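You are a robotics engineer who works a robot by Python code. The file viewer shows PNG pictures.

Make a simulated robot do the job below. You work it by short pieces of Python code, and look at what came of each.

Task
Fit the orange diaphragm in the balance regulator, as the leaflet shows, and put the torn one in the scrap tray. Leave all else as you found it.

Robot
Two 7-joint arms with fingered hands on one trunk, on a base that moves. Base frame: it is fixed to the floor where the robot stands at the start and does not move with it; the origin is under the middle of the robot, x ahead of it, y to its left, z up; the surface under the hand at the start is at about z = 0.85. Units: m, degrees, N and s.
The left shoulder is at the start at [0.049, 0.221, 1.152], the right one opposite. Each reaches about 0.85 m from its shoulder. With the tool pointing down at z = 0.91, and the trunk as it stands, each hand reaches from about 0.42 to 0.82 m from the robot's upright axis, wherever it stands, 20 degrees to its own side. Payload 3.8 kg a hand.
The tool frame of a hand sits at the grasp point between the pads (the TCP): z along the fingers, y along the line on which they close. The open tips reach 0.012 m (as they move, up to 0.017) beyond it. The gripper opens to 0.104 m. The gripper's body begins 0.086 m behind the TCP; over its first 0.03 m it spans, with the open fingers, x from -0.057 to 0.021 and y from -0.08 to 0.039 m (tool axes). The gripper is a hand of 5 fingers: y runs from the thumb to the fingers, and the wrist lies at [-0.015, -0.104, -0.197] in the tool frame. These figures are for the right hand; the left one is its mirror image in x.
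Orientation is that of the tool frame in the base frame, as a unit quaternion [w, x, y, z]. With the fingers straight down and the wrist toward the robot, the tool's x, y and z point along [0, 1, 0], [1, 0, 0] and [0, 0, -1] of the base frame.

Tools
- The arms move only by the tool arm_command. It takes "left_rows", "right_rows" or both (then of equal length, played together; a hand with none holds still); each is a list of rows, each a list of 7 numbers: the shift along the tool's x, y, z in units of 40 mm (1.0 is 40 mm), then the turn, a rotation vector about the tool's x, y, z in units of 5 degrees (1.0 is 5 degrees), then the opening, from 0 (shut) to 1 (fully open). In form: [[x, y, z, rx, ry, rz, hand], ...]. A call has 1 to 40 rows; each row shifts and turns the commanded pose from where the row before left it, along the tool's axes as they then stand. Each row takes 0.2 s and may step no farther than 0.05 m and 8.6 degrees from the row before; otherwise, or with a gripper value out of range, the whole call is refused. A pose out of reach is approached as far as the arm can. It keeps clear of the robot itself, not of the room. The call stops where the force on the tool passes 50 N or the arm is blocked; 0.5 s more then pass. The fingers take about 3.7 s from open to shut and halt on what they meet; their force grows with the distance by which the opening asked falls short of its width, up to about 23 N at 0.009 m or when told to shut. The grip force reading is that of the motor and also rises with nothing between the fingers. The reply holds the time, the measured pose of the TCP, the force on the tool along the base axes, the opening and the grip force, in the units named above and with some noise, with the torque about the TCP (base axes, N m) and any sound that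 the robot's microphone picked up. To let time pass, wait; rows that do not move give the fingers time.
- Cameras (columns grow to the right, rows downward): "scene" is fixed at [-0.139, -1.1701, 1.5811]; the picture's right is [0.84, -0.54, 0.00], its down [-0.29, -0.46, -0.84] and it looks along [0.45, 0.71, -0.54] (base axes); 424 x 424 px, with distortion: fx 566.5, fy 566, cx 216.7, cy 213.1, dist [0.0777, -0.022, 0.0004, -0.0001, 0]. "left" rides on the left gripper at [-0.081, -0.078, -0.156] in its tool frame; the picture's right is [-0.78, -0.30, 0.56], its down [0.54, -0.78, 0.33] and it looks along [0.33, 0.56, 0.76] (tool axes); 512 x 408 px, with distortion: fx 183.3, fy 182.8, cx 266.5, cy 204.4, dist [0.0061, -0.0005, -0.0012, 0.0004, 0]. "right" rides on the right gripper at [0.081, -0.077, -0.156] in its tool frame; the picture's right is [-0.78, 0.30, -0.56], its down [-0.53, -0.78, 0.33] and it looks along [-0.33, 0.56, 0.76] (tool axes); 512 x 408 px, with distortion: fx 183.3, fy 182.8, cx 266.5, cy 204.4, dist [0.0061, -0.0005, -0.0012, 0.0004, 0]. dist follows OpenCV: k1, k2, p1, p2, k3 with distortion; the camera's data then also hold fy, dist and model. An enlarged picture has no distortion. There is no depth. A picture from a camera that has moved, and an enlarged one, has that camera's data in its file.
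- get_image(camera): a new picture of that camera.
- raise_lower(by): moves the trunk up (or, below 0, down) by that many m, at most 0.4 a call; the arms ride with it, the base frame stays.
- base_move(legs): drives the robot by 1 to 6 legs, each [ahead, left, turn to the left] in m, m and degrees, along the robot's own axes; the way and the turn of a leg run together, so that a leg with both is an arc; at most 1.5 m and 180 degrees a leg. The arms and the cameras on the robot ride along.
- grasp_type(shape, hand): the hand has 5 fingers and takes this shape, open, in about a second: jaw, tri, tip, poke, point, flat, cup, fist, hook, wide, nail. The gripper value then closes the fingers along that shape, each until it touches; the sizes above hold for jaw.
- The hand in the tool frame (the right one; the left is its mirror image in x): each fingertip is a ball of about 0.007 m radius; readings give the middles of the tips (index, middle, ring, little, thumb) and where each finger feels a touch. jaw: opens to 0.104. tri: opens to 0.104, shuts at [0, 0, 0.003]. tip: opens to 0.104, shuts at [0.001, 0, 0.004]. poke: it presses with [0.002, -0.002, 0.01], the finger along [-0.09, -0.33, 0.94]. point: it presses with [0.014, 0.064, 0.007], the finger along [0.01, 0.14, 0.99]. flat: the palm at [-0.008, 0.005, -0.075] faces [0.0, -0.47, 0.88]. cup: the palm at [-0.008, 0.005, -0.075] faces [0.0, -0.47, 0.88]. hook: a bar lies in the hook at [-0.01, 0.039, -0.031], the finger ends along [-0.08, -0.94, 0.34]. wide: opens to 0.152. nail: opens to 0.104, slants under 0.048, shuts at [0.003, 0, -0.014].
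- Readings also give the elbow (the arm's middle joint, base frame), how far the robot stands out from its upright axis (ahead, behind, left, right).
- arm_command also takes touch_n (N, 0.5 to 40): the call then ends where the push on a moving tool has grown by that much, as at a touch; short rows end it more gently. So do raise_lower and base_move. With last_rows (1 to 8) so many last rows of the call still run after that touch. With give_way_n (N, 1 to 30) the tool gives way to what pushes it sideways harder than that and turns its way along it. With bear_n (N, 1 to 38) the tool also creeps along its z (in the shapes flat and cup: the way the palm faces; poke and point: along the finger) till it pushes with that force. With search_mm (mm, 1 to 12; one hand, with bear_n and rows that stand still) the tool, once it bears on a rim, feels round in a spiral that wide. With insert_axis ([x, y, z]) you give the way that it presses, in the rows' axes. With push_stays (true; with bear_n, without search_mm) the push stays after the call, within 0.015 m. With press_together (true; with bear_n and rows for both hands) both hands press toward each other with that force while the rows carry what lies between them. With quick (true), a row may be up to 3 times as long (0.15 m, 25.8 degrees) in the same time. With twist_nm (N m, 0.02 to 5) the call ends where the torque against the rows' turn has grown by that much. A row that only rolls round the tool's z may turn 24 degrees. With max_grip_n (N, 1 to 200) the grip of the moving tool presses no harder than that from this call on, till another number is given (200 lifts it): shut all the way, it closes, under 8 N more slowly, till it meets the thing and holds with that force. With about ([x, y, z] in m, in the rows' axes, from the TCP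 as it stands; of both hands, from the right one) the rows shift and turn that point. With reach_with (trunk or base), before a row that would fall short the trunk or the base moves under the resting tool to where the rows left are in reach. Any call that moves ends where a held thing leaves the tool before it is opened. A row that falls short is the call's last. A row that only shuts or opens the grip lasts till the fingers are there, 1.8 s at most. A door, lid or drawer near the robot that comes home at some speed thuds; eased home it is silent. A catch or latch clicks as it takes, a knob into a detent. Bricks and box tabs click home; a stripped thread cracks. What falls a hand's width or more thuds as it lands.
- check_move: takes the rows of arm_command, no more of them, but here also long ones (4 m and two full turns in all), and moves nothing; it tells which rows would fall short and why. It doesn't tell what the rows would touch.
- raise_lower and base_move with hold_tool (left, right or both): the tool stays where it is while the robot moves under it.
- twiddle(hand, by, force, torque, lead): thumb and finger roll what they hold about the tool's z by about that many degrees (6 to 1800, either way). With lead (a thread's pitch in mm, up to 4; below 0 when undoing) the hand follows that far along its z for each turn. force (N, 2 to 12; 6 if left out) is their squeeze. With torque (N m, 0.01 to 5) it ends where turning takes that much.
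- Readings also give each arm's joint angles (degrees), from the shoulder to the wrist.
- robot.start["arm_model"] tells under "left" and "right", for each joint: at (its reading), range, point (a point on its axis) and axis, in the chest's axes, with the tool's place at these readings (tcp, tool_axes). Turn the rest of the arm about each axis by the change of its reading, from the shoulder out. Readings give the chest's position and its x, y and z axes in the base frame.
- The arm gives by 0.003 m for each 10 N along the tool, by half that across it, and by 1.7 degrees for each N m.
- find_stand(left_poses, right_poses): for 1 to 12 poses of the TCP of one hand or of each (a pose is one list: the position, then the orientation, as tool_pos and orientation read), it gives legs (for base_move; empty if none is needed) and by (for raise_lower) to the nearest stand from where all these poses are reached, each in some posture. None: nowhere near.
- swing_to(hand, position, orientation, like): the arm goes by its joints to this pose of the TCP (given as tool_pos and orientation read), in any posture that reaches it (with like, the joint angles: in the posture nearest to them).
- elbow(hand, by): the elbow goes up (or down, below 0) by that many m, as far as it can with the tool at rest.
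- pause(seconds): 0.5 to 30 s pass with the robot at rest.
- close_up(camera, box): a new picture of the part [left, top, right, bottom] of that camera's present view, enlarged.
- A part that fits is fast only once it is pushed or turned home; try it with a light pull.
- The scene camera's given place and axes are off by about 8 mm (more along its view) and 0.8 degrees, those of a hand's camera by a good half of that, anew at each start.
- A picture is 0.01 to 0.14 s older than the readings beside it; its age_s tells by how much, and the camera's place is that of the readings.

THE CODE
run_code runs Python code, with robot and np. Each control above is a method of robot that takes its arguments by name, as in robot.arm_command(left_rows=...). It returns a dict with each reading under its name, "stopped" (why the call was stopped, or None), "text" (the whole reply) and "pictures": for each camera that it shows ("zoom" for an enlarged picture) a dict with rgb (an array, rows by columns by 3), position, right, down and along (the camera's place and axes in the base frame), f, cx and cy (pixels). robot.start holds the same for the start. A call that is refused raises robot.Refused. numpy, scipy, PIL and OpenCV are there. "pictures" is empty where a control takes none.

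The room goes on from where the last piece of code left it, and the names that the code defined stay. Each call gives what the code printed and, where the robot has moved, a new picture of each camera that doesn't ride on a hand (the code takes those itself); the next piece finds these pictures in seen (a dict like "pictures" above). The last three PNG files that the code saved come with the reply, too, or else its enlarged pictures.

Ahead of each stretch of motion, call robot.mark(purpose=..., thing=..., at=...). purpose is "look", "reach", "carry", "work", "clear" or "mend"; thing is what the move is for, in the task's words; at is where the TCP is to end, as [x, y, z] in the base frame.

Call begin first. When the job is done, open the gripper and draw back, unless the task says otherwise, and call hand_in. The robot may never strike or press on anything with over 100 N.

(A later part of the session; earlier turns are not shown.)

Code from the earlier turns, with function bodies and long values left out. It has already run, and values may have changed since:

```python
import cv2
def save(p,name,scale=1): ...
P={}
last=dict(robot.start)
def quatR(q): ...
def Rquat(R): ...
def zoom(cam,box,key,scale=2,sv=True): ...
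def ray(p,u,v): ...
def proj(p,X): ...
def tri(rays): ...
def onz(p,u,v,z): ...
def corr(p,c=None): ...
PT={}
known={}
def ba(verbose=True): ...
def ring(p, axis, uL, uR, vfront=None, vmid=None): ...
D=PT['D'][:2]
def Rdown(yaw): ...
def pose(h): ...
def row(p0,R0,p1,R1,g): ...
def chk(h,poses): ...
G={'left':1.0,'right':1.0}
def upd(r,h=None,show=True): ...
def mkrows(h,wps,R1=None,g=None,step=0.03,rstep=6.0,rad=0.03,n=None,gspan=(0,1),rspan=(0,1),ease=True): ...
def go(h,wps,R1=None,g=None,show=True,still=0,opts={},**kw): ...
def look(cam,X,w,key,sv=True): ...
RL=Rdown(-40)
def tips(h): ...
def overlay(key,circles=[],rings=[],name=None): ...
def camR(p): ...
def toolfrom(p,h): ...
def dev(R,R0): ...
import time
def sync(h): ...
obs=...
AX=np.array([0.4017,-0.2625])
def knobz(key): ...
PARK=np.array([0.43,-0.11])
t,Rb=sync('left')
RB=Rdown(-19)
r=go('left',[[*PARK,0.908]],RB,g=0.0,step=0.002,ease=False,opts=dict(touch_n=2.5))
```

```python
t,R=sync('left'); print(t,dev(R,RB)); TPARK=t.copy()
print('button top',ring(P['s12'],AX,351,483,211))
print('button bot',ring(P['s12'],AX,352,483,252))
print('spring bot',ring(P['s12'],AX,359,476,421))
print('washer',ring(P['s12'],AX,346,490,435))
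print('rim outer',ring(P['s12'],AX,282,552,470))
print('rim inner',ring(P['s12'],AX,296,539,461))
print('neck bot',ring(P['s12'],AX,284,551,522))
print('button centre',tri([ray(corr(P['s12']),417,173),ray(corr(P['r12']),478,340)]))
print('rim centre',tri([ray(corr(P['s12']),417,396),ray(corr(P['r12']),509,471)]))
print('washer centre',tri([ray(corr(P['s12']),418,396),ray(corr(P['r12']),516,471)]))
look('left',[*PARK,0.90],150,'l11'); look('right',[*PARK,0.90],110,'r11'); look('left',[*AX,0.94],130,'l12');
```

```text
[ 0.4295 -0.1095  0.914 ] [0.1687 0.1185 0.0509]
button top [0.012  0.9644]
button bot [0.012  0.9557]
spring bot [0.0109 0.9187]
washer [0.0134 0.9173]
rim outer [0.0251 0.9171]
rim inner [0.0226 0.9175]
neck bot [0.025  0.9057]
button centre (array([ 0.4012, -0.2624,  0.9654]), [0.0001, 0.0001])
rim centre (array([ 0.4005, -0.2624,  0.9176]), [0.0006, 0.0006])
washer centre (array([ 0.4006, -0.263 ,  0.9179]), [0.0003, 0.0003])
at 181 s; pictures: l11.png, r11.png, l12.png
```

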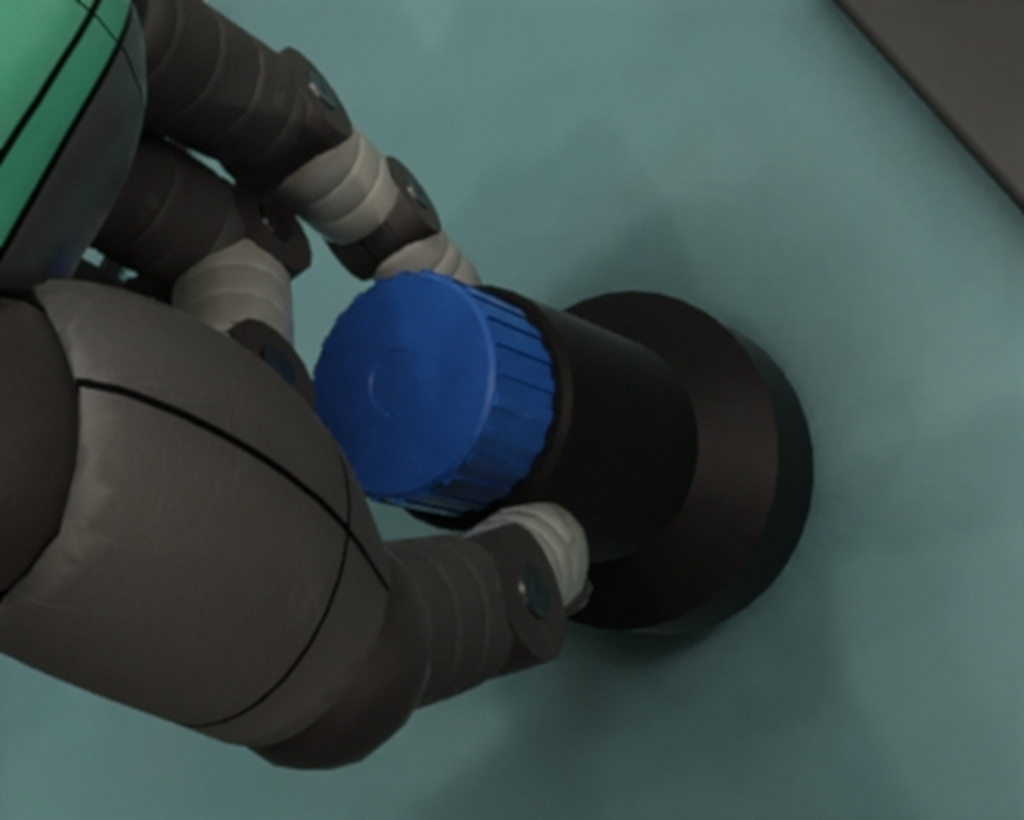

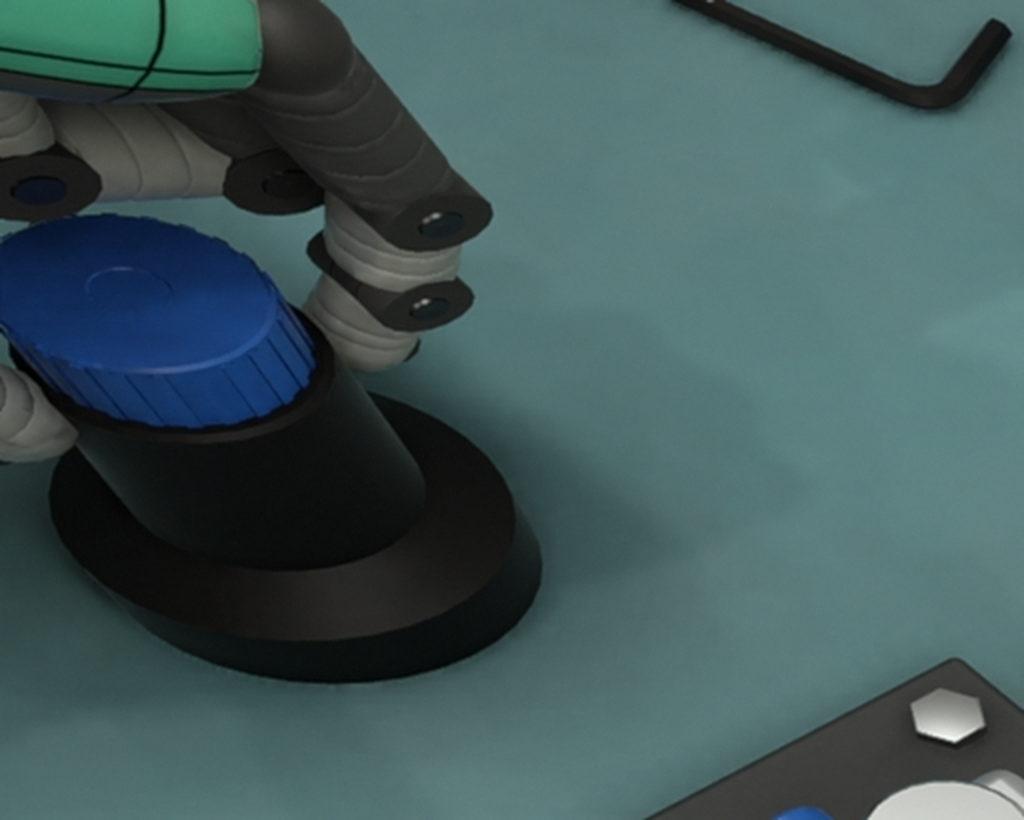

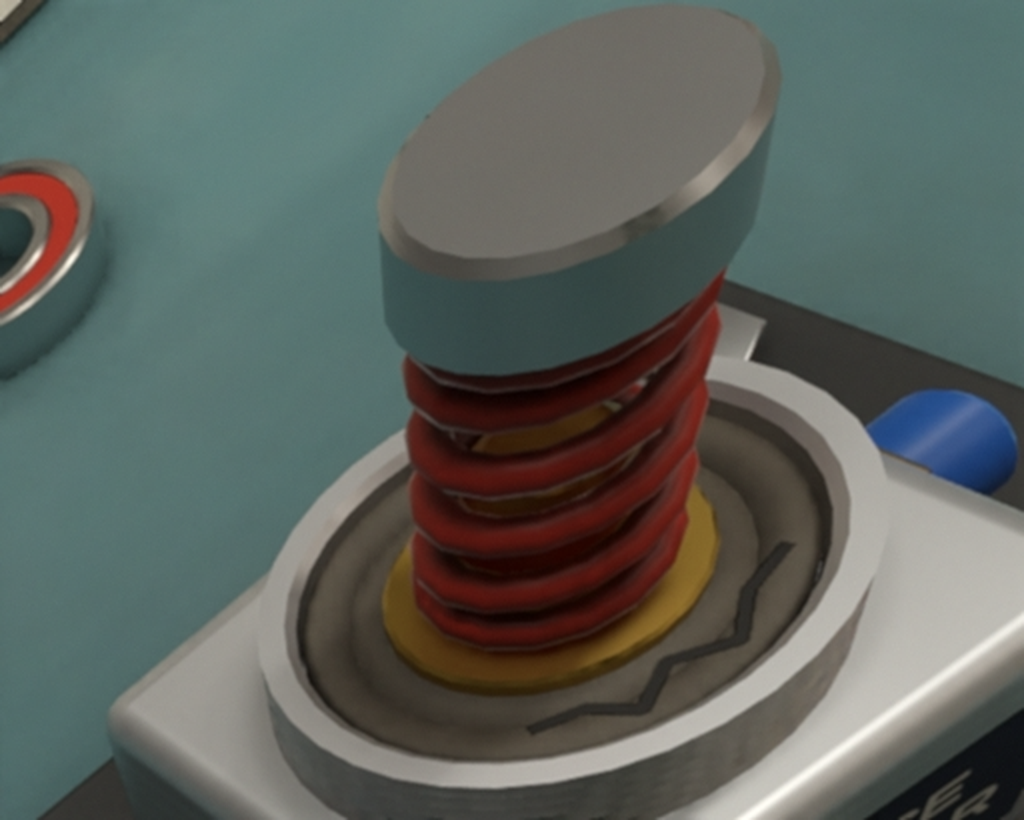

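```python
KB,e=tri([ray(corr(P['s11']),412,258),ray(corr(P['r11']),129,291),ray(corr(P['l11']),394,382)]); print(KB,e,R.T@(KB-t))
def settle(h,s=1.5):
    time.sleep(s); return sync(h)
robot.mark(purpose='clear',thing='bonnet of the balance regulator',at=[0.43,-0.11,0.96])
r=upd(robot.arm_command(left_rows=[[0,0,0,0,0,0,0.46]]),show=False); G['left']=0.46; print(r['left_grip_width'],r['left_tool_pos'])
AXS=np.array([0.4028,-0.2628])
robot.mark(purpose='reach',thing='spring with its button',at=[float(AXS[0]),float(AXS[1]),0.9505])
sync('left')
r=go('left',[[*TPARK[:2],1.01],[*AXS,1.01],[*AXS,0.985]],RL,g=0.40,step=0.025,rad=0.045,rspan=(0.2,0.9),gspan=(0.4,0.9))
t,R=settle('left'); print(t,dev(R,RL))
look('scene',[*AX,0.95],100,'s13'); look('left',[*AX,0.95],130,'l13'); look('right',[*PARK,0.90],110,'r13');
```

```text
[ 0.4279 -0.1096  0.9336] [0.0006, 0.0002, 0.0004] [-0.0005 -0.0016 -0.0197]
0.0466 [0.4313, -0.1101, 0.9141]
time: 185.2
left_tool_pos: [0.4025, -0.2598, 0.9851]
left_orientation: [0.001, 0.906, 0.423, 0.001]
left_contact_force: [-0.3, 0.0, 0.5]
left_torque: [0.01, -0.01, -0.02]
left_grip_width: 0.0419
left_grasp_force: 0.1
left_shape: tip
left_fingertips: [[0.0001, 0.0281, 0.004], [0.0079, -0.004, -0.0464], [0.0245, -0.0064, -0.0555], [0.0374, -0.0094, -0.0617], [-0.0003, -0.0291, 0.0032]]
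left_joint angles: [105.7, -8.7, -91.1, 86.6, 65.6, -68.2, 61.9]
left_elbow: [0.3297, 0.1479, 1.1897]
left joints allow a turn about the tool's z of: [90.0, -40.0]
robot x, y, heading: [-0.0012, -0.0007, 0.1]
chest position: [0.0103, -0.0004, 1.1546]
[ 0.4028 -0.2614  0.9856] [-0.2356 -0.1723 -0.0971]
at 185 s; pictures: scene, s13.png, l13.png, r13.png
```

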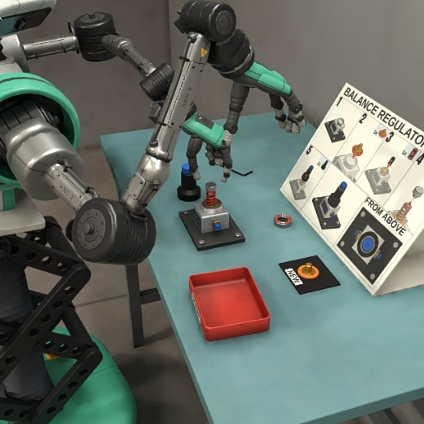

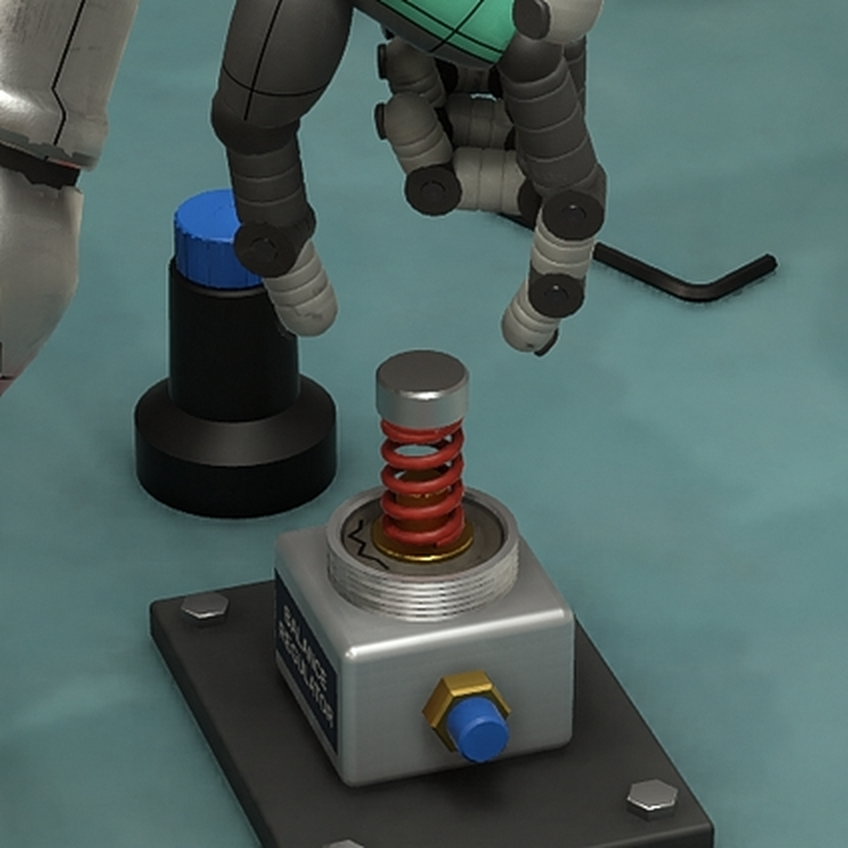

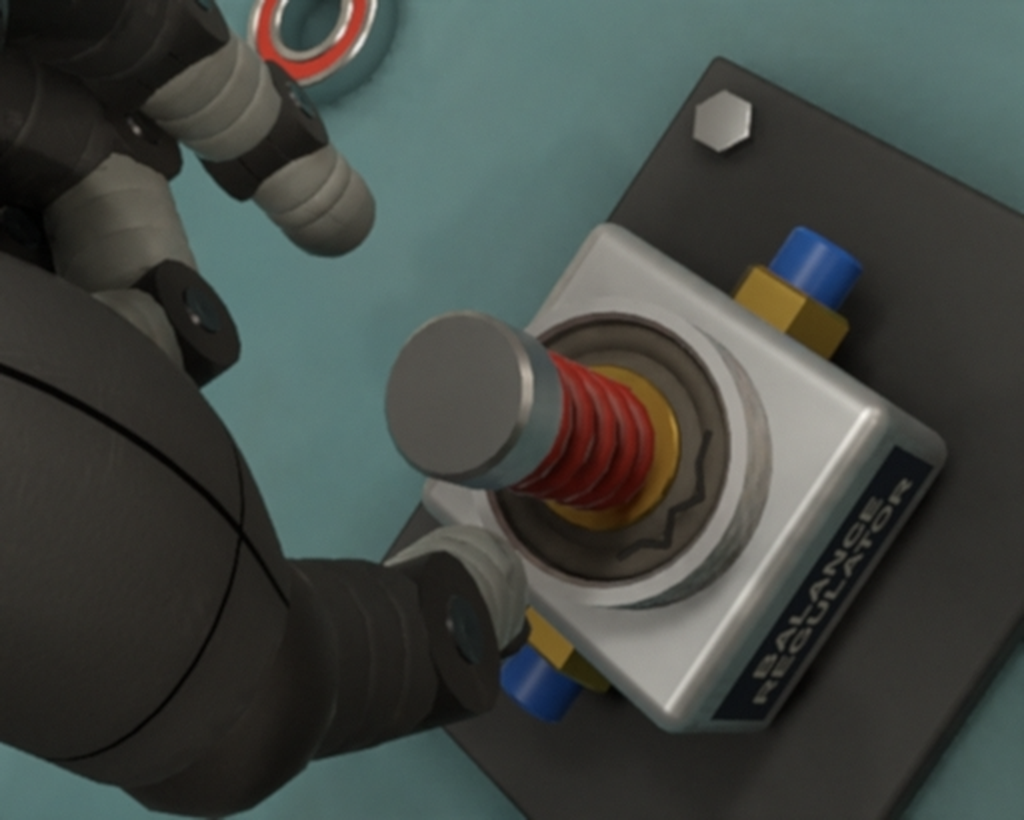

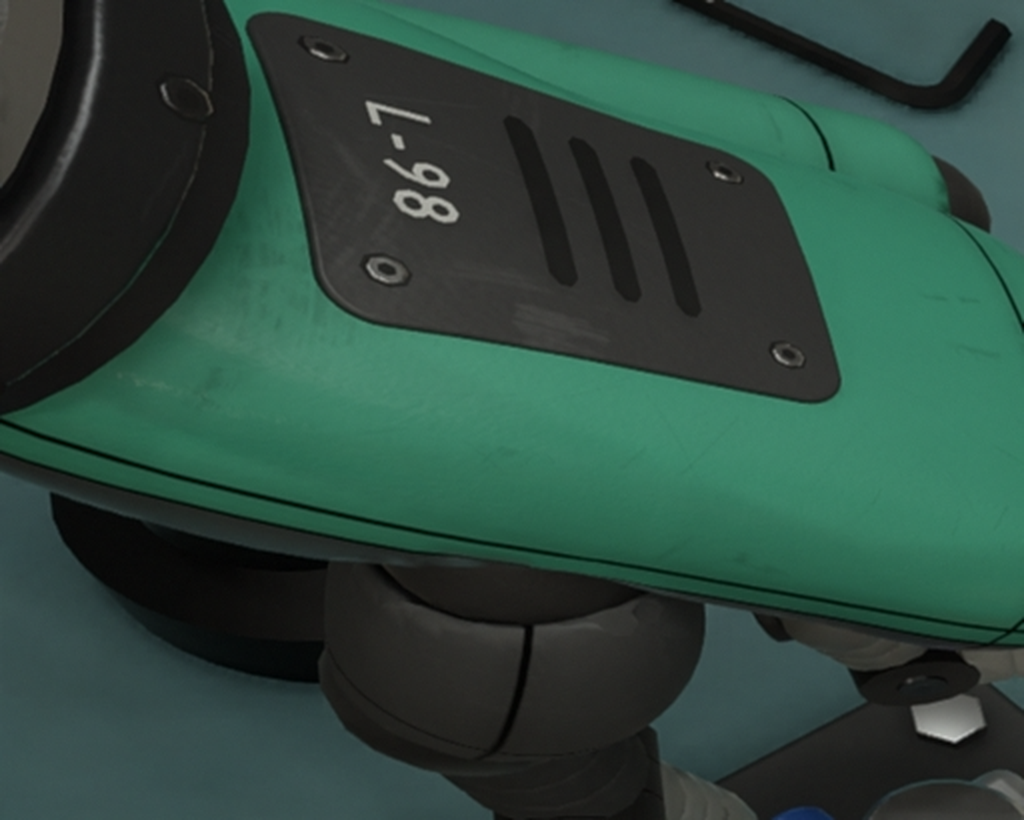

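```python
def assume(h,t,R): last[h+'_tool_pos']=np.array(t,float); last[h+'_orientation']=Rquat(R)
assume('left',[0.4028,-0.2624,0.9853],RL)
r=go('left',[[*AXS,0.950]],RL,g=0.33,step=0.012,still=2)
t,R=settle('left'); print(t,dev(R,RL))
look('scene',[*AX,0.945],71,'s14'); look('left',[*AX,0.95],110,'l14'); look('right',[*AX,0.95],85,'r14');
```

```text
time: 186.9
left_tool_pos: [0.4027, -0.2608, 0.9486]
left_orientation: [0.002, 0.907, 0.422, 0.001]
left_contact_force: [-0.5, 0.0, 0.5]
left_mean force: [0.01, 0.07, -0.25]
left_torque: [-0.02, 0.01, -0.02]
left_grip_width: 0.0322
left_grasp_force: 0.0
left_shape: tip
left_fingertips: [[-0.0014, 0.0239, 0.0045], [0.008, -0.0036, -0.0468], [0.0252, -0.0072, -0.0561], [0.036, -0.0081, -0.0619], [-0.0001, -0.0252, 0.0029]]
left_joint angles: [100.1, -8.8, -92.5, 86.7, 59.8, -67.6, 62.7]
left_elbow: [0.3323, 0.1458, 1.1612]
left joints allow a turn about the tool's z of: [90.0, -40.0]
robot x, y, heading: [-0.0012, -0.0007, 0.1]
chest position: [0.0102, -0.0006, 1.155]
[ 0.4028 -0.262   0.9494] [-0.1619 -0.247  -0.115 ]
at 187 s; pictures: scene, s14.png, l14.png, r14.png
```

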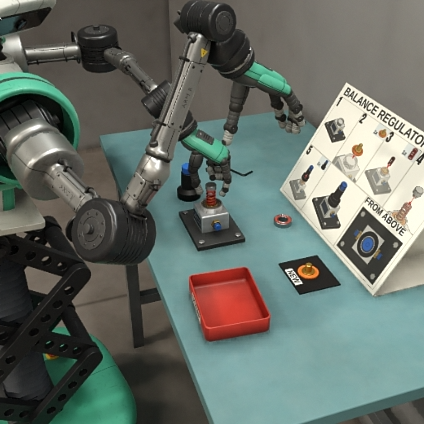

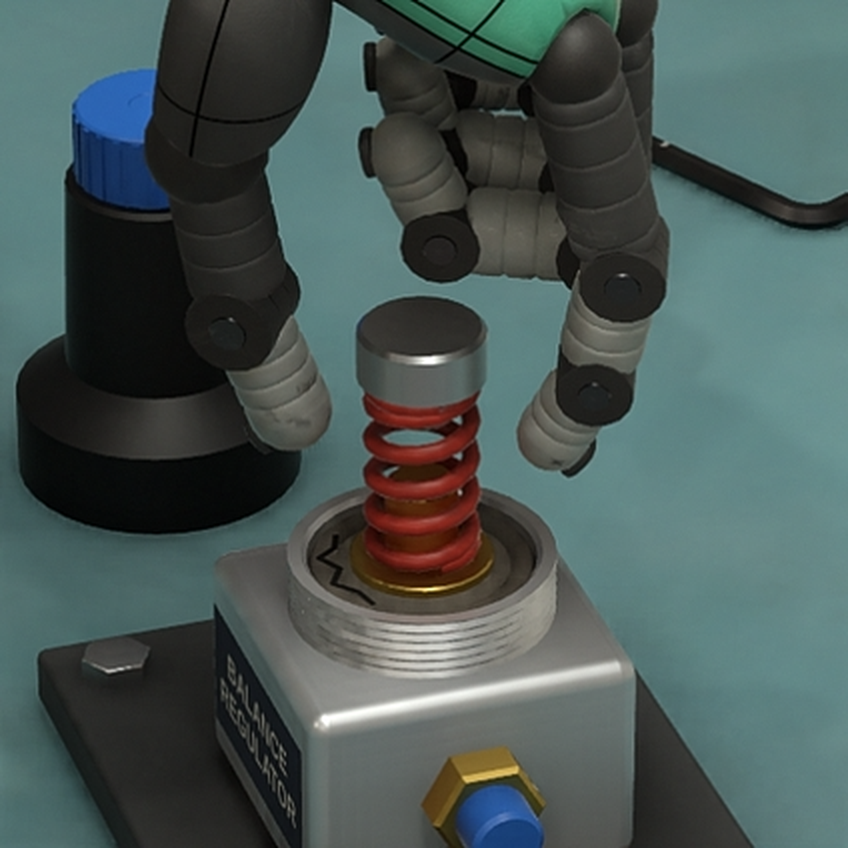

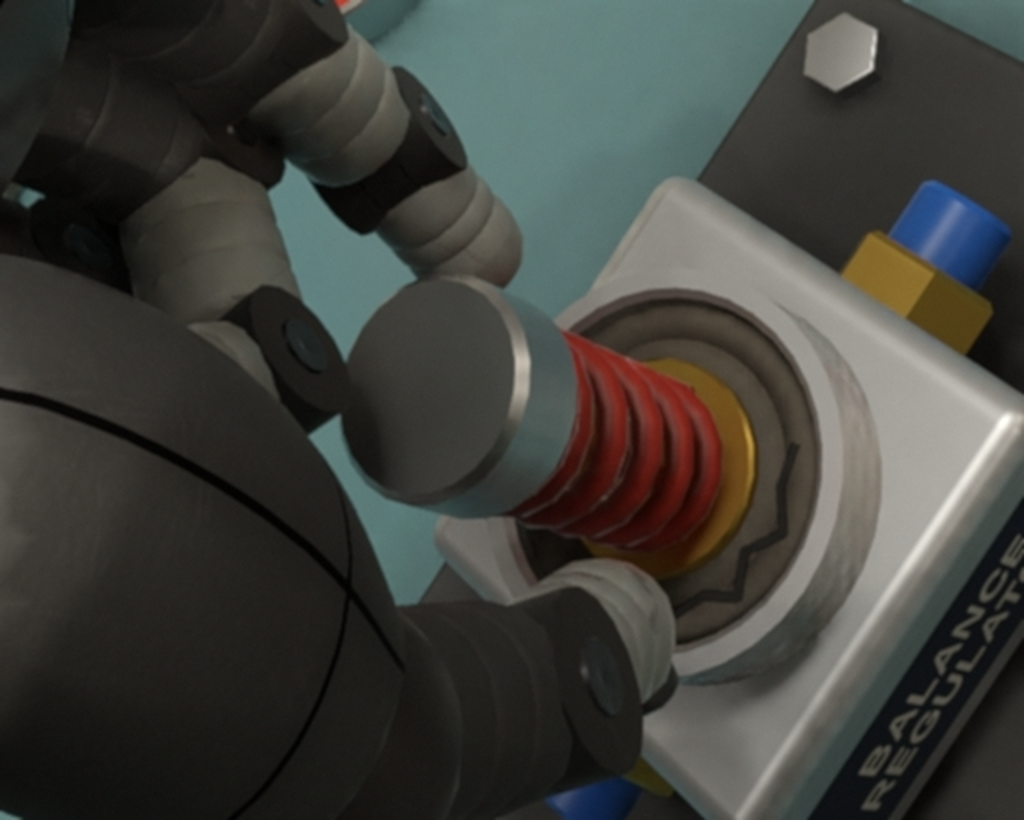

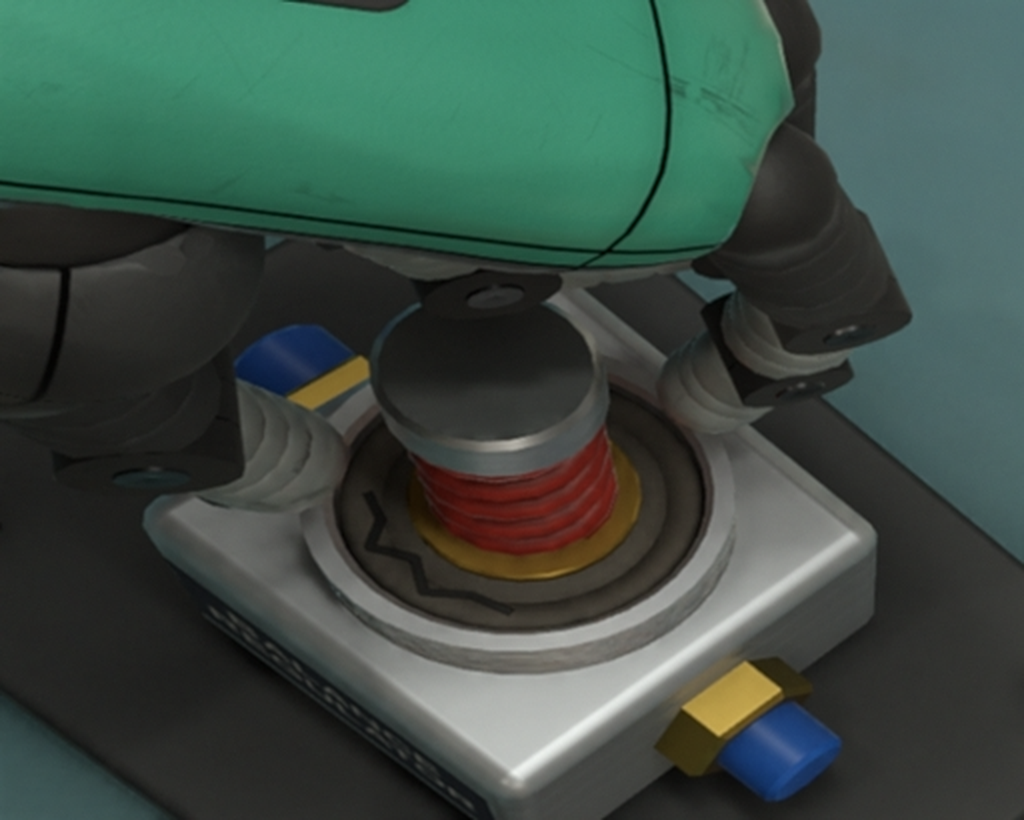

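```python
r=upd(robot.arm_command(left_rows=[[0,0,0,0,0,0,0.0]]*2,max_grip_n=7),'left'); G['left']=0.0
t,R=settle('left'); print(t,dev(R,RL)); TS=t.copy(); RS=R.copy()
zoom('scene',[176,165,247,236],'s15'); look('left',[*AX,0.95],110,'l15');
```

```text
time: 188.6
left_tool_pos: [0.4026, -0.2609, 0.9483]
left_orientation: [0.002, 0.907, 0.422, 0.001]
left_contact_force: [0.4, 0.1, 0.0]
left_mean force: [-0.05, 0.11, -0.15]
left_torque: [0.0, 0.01, 0.05]
left_grip_width: 0.0173
left_grasp_force: 6.3
left_shape: tip
left_fingertips: [[-0.0016, 0.0151, 0.0038], [0.0091, -0.004, -0.0541], [0.0249, -0.007, -0.062], [0.0359, -0.0066, -0.0685], [-0.0002, -0.0161, 0.0035]]
left_touch: [[-0.0028, 0.0104, 0.0036], -, -, -, [-0.0009, -0.0107, 0.0024]]
left_joint angles: [100.1, -8.9, -92.5, 86.7, 59.8, -67.6, 62.8]
left_elbow: [0.3323, 0.1458, 1.1612]
left joints allow a turn about the tool's z of: [90.0, -40.0]
robot x, y, heading: [-0.0012, -0.0007, 0.1]
chest position: [0.0103, -0.0006, 1.155]
[ 0.4027 -0.262   0.9491] [-0.1546 -0.2292 -0.1156]
at 189 s; pictures: scene, s15.png, l15.png
```

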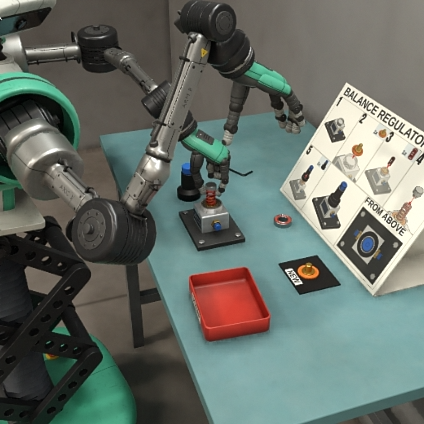

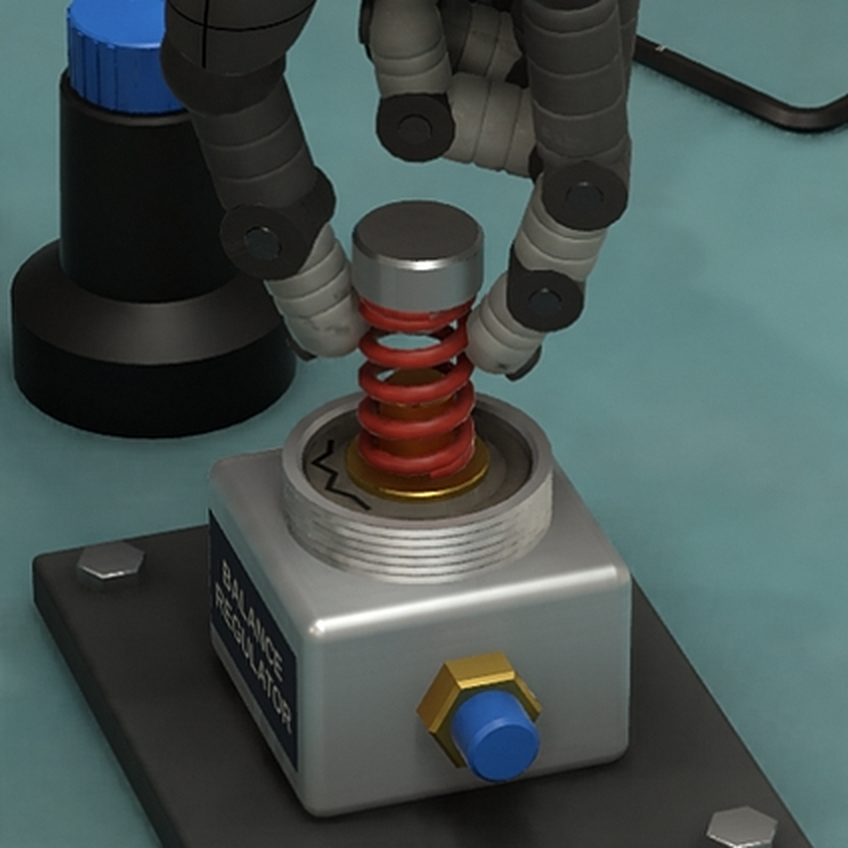

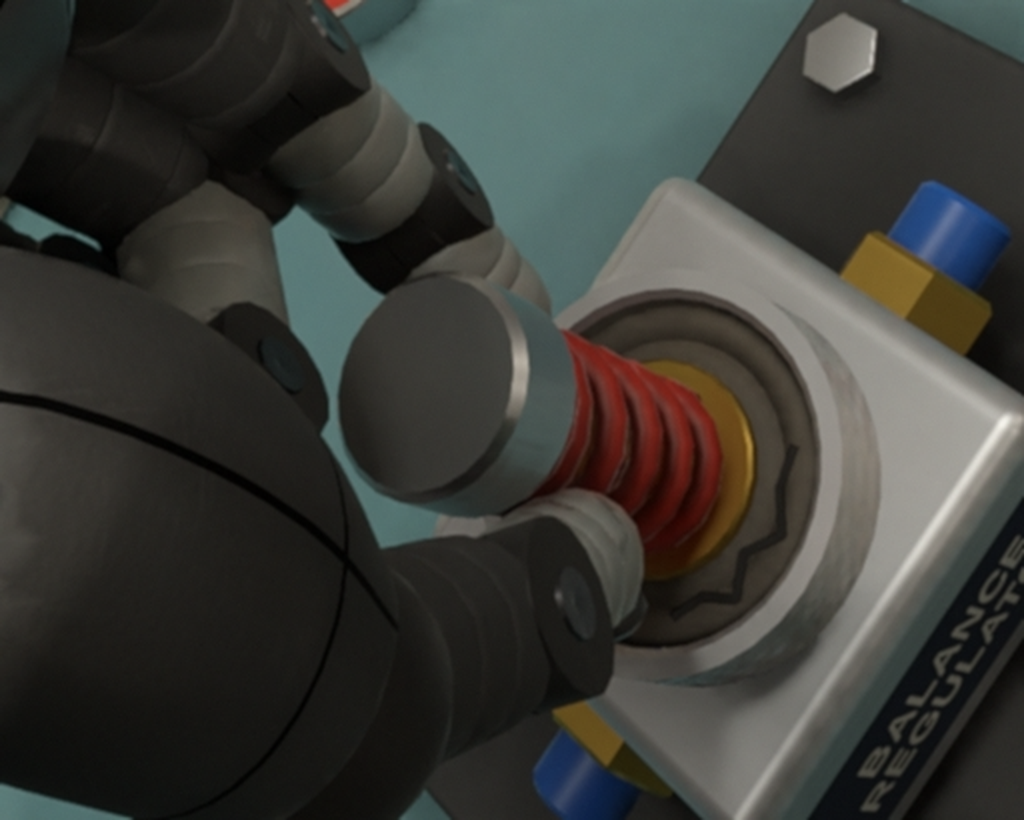

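```python
for k,uv in [('l15',(841,52)),('l13',(722,121)),('l10',(822,90)),('l9',(845,169)),('l8',(860,162)),('l7',(753,168)),('l6',(750,160))]:
    print(k,onz(corr(P[k]),*uv,PT['FR'][2])-PT['FR'])
WAIT=np.array([0.46,-0.05,1.03])
robot.mark(purpose='carry',thing='spring with its button',at=[float(v) for v in WAIT])
r=go('left',[[*TS[:2],0.99]],None,g=0.0,step=0.007)
t,R=settle('left'); print(t,dev(R,RL))
zoom('scene',[172,150,252,230],'s16'); look('left',t,110,'l16');
```

```text
l15 [0.0007 0.0003 0.    ]
l13 [0.0017 0.0002 0.    ]
l10 [0.0009 0.0015 0.    ]
l9 [ 0.0004 -0.0002  0.    ]
l8 [ 0.0006 -0.0007  0.    ]
l7 [0.0004 0.0014 0.    ]
l6 [0.0006 0.0001 0.    ]
time: 190.5
left_tool_pos: [0.4034, -0.262, 0.9923]
left_orientation: [0.003, 0.907, 0.422, 0.001]
left_contact_force: [-0.5, -0.5, -0.9]
left_torque: [0.0, 0.02, 0.03]
left_grip_width: 0.0173
left_grasp_force: 6.9
left_shape: tip
left_fingertips: [[-0.0016, 0.0151, 0.0038], [0.0091, -0.0017, -0.0579], [0.0249, -0.0051, -0.0656], [0.0366, -0.005, -0.0696], [-0.0002, -0.0161, 0.0035]]
left_touch: [[-0.0025, 0.0119, 0.0033], -, -, -, [0.0006, -0.0103, 0.0023]]
left_joint angles: [102.9, -8.9, -87.9, 86.1, 63.2, -71.1, 60.1]
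left_elbow: [0.3331, 0.1463, 1.1791]
left joints allow a turn about the tool's z of: [90.0, -40.0]
robot x, y, heading: [-0.0012, -0.0007, 0.1]
chest position: [0.0102, -0.0005, 1.155]
[ 0.4031 -0.2626  0.9905] [-0.2792 -0.2551 -0.1001]
at 191 s; pictures: scene, s16.png, l16.png
```

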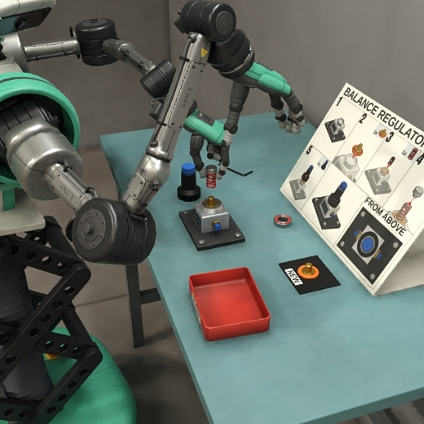

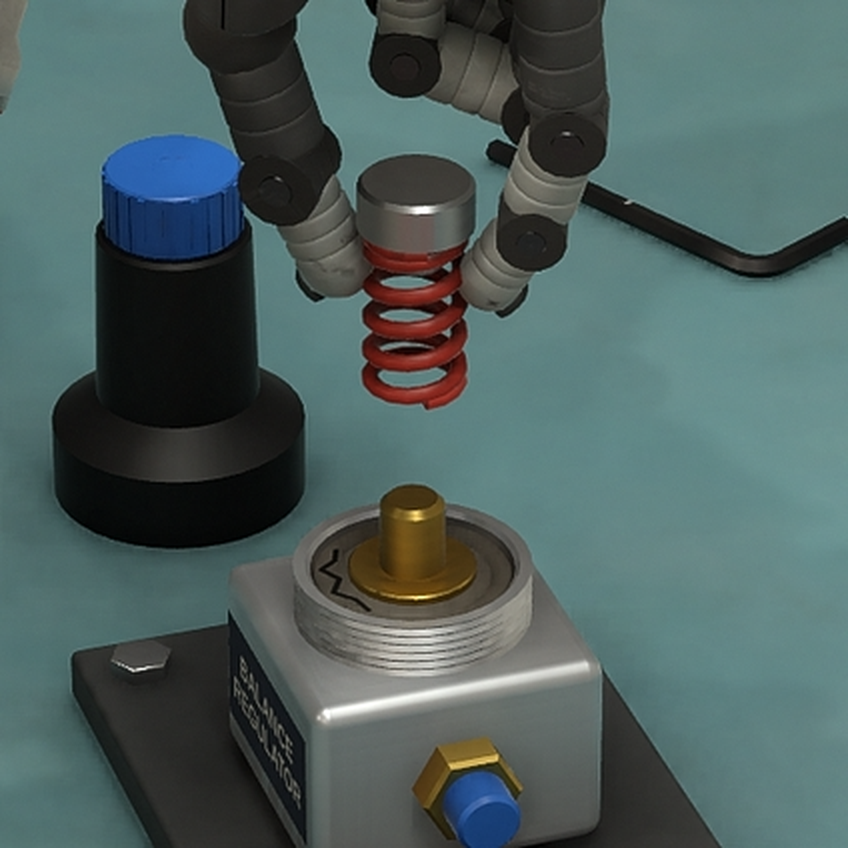

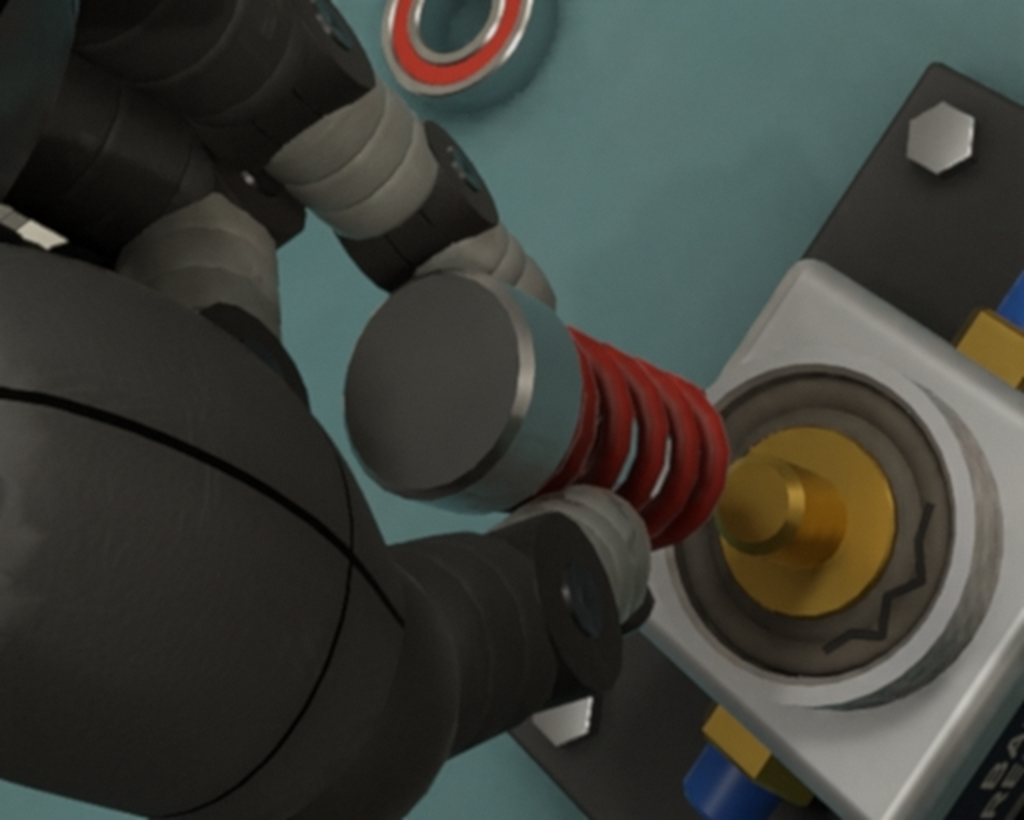

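```python
WAIT=np.array([0.47,-0.06,1.02])
robot.mark(purpose='carry',thing='spring with its button',at=[float(v) for v in WAIT])
r=go('left',[[0.41,-0.24,1.015],WAIT],RL,g=0.0,step=0.022,show=False); print(r['stopped'],r['left_tool_pos'],r['left_grip_width'])
zoom('scene',[176,170,247,241],'s17'); look('right',[*AX,0.93],85,'r17',sv=False)
RR=Rdown(10)
sync('right')
print(chk('right',[([*AX,1.0],RR),([*AX,0.93],RR),([*AX,0.98],RR),([0.30,-0.50,0.96],RR),([0.30,-0.50,0.87],RR),([0.30,-0.50,0.94],RR),([*D,0.94],RR),([*D,0.87],RR)])['text'])
def tcp_for(X,R,off): return np.array(X[:2])-(R@[off[0],off[1],0])[:2]
AXR=tcp_for([0.401,-0.2626],RR,[0.0007,-0.001])
robot.mark(purpose='reach',thing='torn diaphragm',at=[float(AXR[0]),float(AXR[1]),0.9305])
upd(robot.grasp_type(shape='tip',hand='right'),show=False); sync('right')
r=go('right',[[*AXR,1.03],[*AXR,0.96]],RR,g=0.30,step=0.03,rad=0.06,still=2)
t,R=settle('right'); print(t,dev(R,RR))
zoom('scene',[172,155,252,235],'s18'); look('right',[*AX,0.93],130,'r18'); look('left',[*AX,0.935],85,'l18');
```

```text
None [0.4698, -0.0611, 1.0219] 0.0173
every row is in reach
right fingertips at the last pose, as now bent (base frame): [[0.543, -0.489, 0.867], [0.547, -0.506, 0.866], [0.55, -0.523, 0.87], [0.55, -0.538, 0.889], [0.429, -0.515, 0.868]]
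time: 198.2
right_tool_pos: [0.4008, -0.2625, 0.9591]
right_orientation: [-0.001, 0.643, 0.766, 0.001]
right_contact_force: [0.1, 0.2, 0.4]
right_mean force: [0.09, 0.4, -0.21]
right_torque: [0.0, 0.0, -0.01]
right_grip_width: 0.03
right_grasp_force: 0.0
right_shape: tip
right_fingertips: [[-0.0004, 0.0218, 0.0035], [-0.0095, -0.0042, -0.0473], [-0.0246, -0.0067, -0.0556], [-0.036, -0.0077, -0.0621], [-0.0002, -0.0225, 0.0032]]
right_joint angles: [0.7, 66.3, 14.5, 141.8, 59.3, -81.3, 32.8]
right_elbow: [0.0642, -0.4908, 1.0367]
right joints allow a turn about the tool's z of: [10.0, -210.0]
robot x, y, heading: [-0.0012, -0.0007, 0.1]
chest position: [0.0103, -0.0004, 1.1549]
[ 0.4005 -0.2622  0.9609] [ 0.1509  0.1628 -0.1321]
at 198 s; pictures: scene, s18.png, r18.png, l18.png
```

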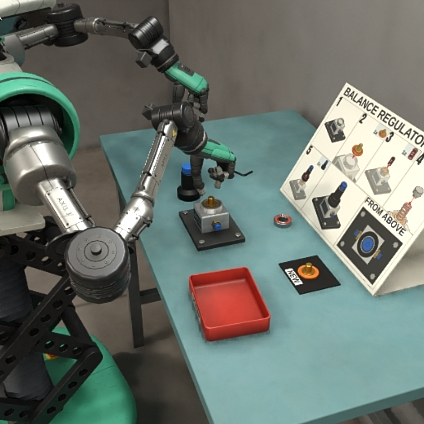

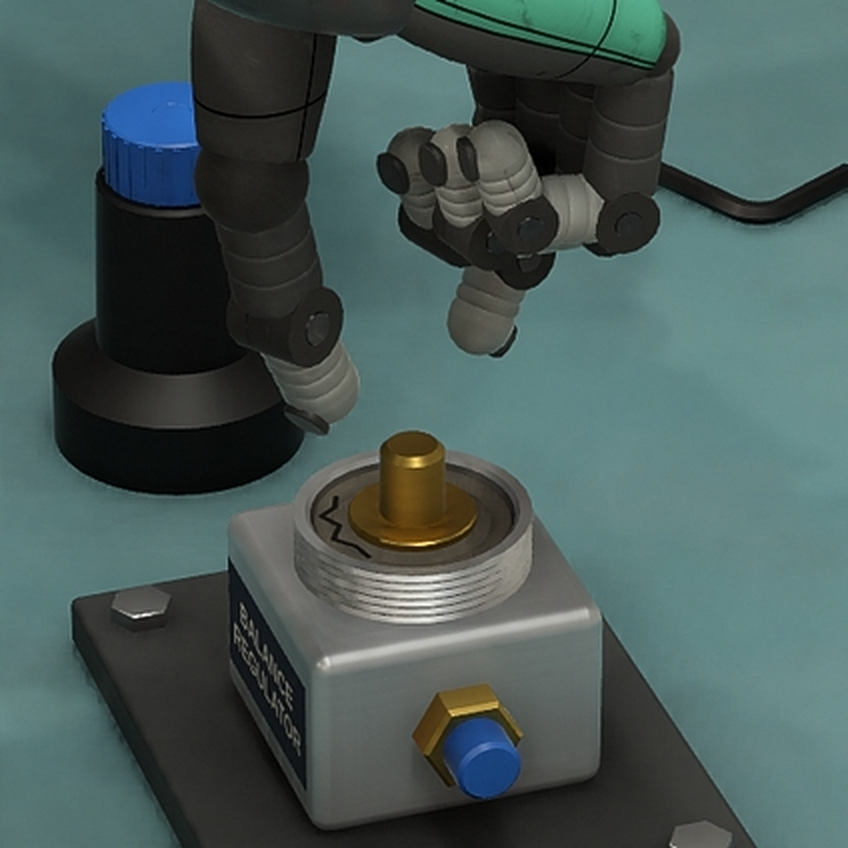

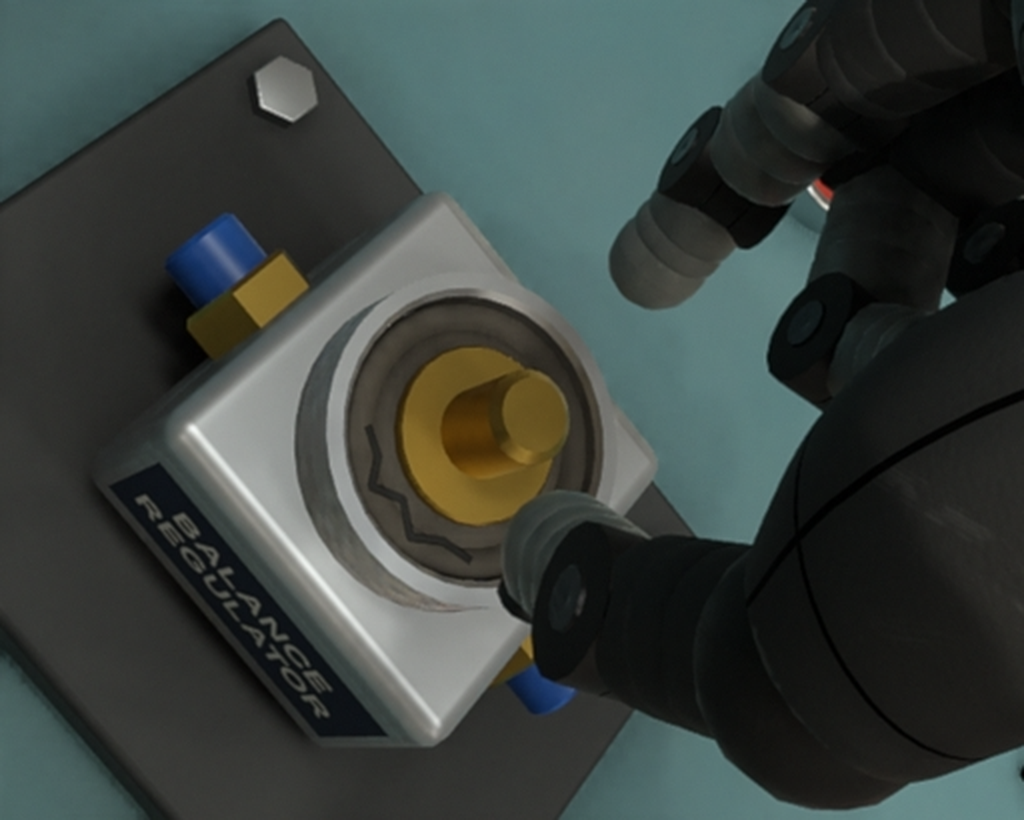

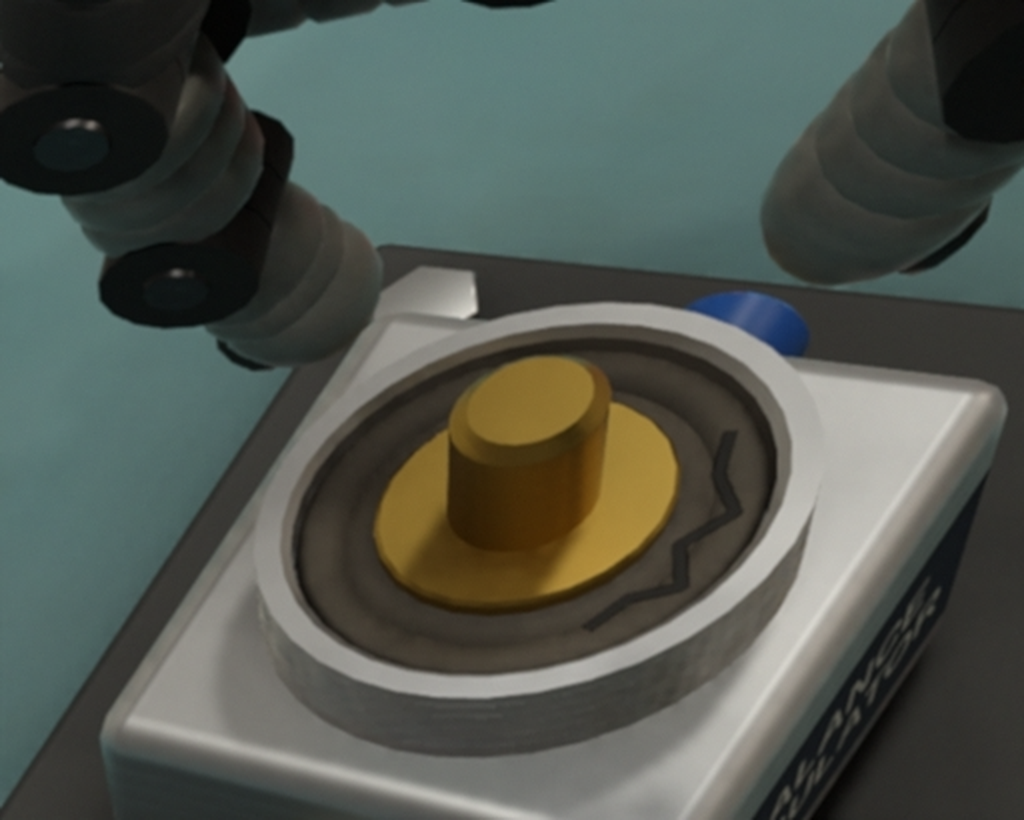

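```python
T=tips('right')
obs+=[('r18','FL',285,89),('r12','FL',478,180),('s18','PO',412,444),('r18','PO',535,415),('l18','PO',530,401),('l15','FR',841,52),
('s18','Ri',479,322),('r18','Ri',657,260),('s18','Rt',324,388),('l18','Rt',845,212)]
known['Ri']=(T[0].copy(),0.001); known['Rt']=(T[4].copy(),0.001)
ba(['K','D','PO','Ri','Rt']); print(T[[0,4]])
mid=(PT['Ri']+PT['Rt'])/2; print('mid-post',mid-PT['PO'])
for k in ['s18','l18','r18']:
    overlay(k,[(T[0],0.007),(T[4],0.007)],[(PT['PO'],0.0055),([*PT['PO'][:2],0.9175],0.025)])
```

```text
res l5 Tt [-3.8731 -1.3986]
scene [-0.0031 -0.0015 -0.0094] [-0.38   -0.7077 -0.8086] sd [0.002  0.0019 0.0022]
left [-0.002   0.0004 -0.0006] [-0.1041  0.6917  0.2052] sd [0.0005 0.0006 0.0006]
right [-0.0029  0.0007  0.0007] [ 0.3007 -0.0383  0.2084] sd [0.0005 0.0005 0.0008]
D [ 0.4861 -0.5052  0.8762] [0.0007 0.0007 0.0007]
K [ 0.4016 -0.2624  0.9904] [0.0004 0.0004 0.0006]
PO [ 0.4009 -0.2634  0.935 ] [0.0004 0.0005 0.0005]
Ri [ 0.4198 -0.2594  0.9568] [0.0004 0.0005 0.0005]
Rt [ 0.3785 -0.2658  0.9567] [0.0004 0.0005 0.0005]
cost 55.93827440524411 250
[[ 0.422  -0.2588  0.9573]
 [ 0.3783 -0.2662  0.9578]]
mid-post [-0.0018  0.0009  0.0218]
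at 198 s; pictures: s18_o.png, l18_o.png, r18_o.png
```

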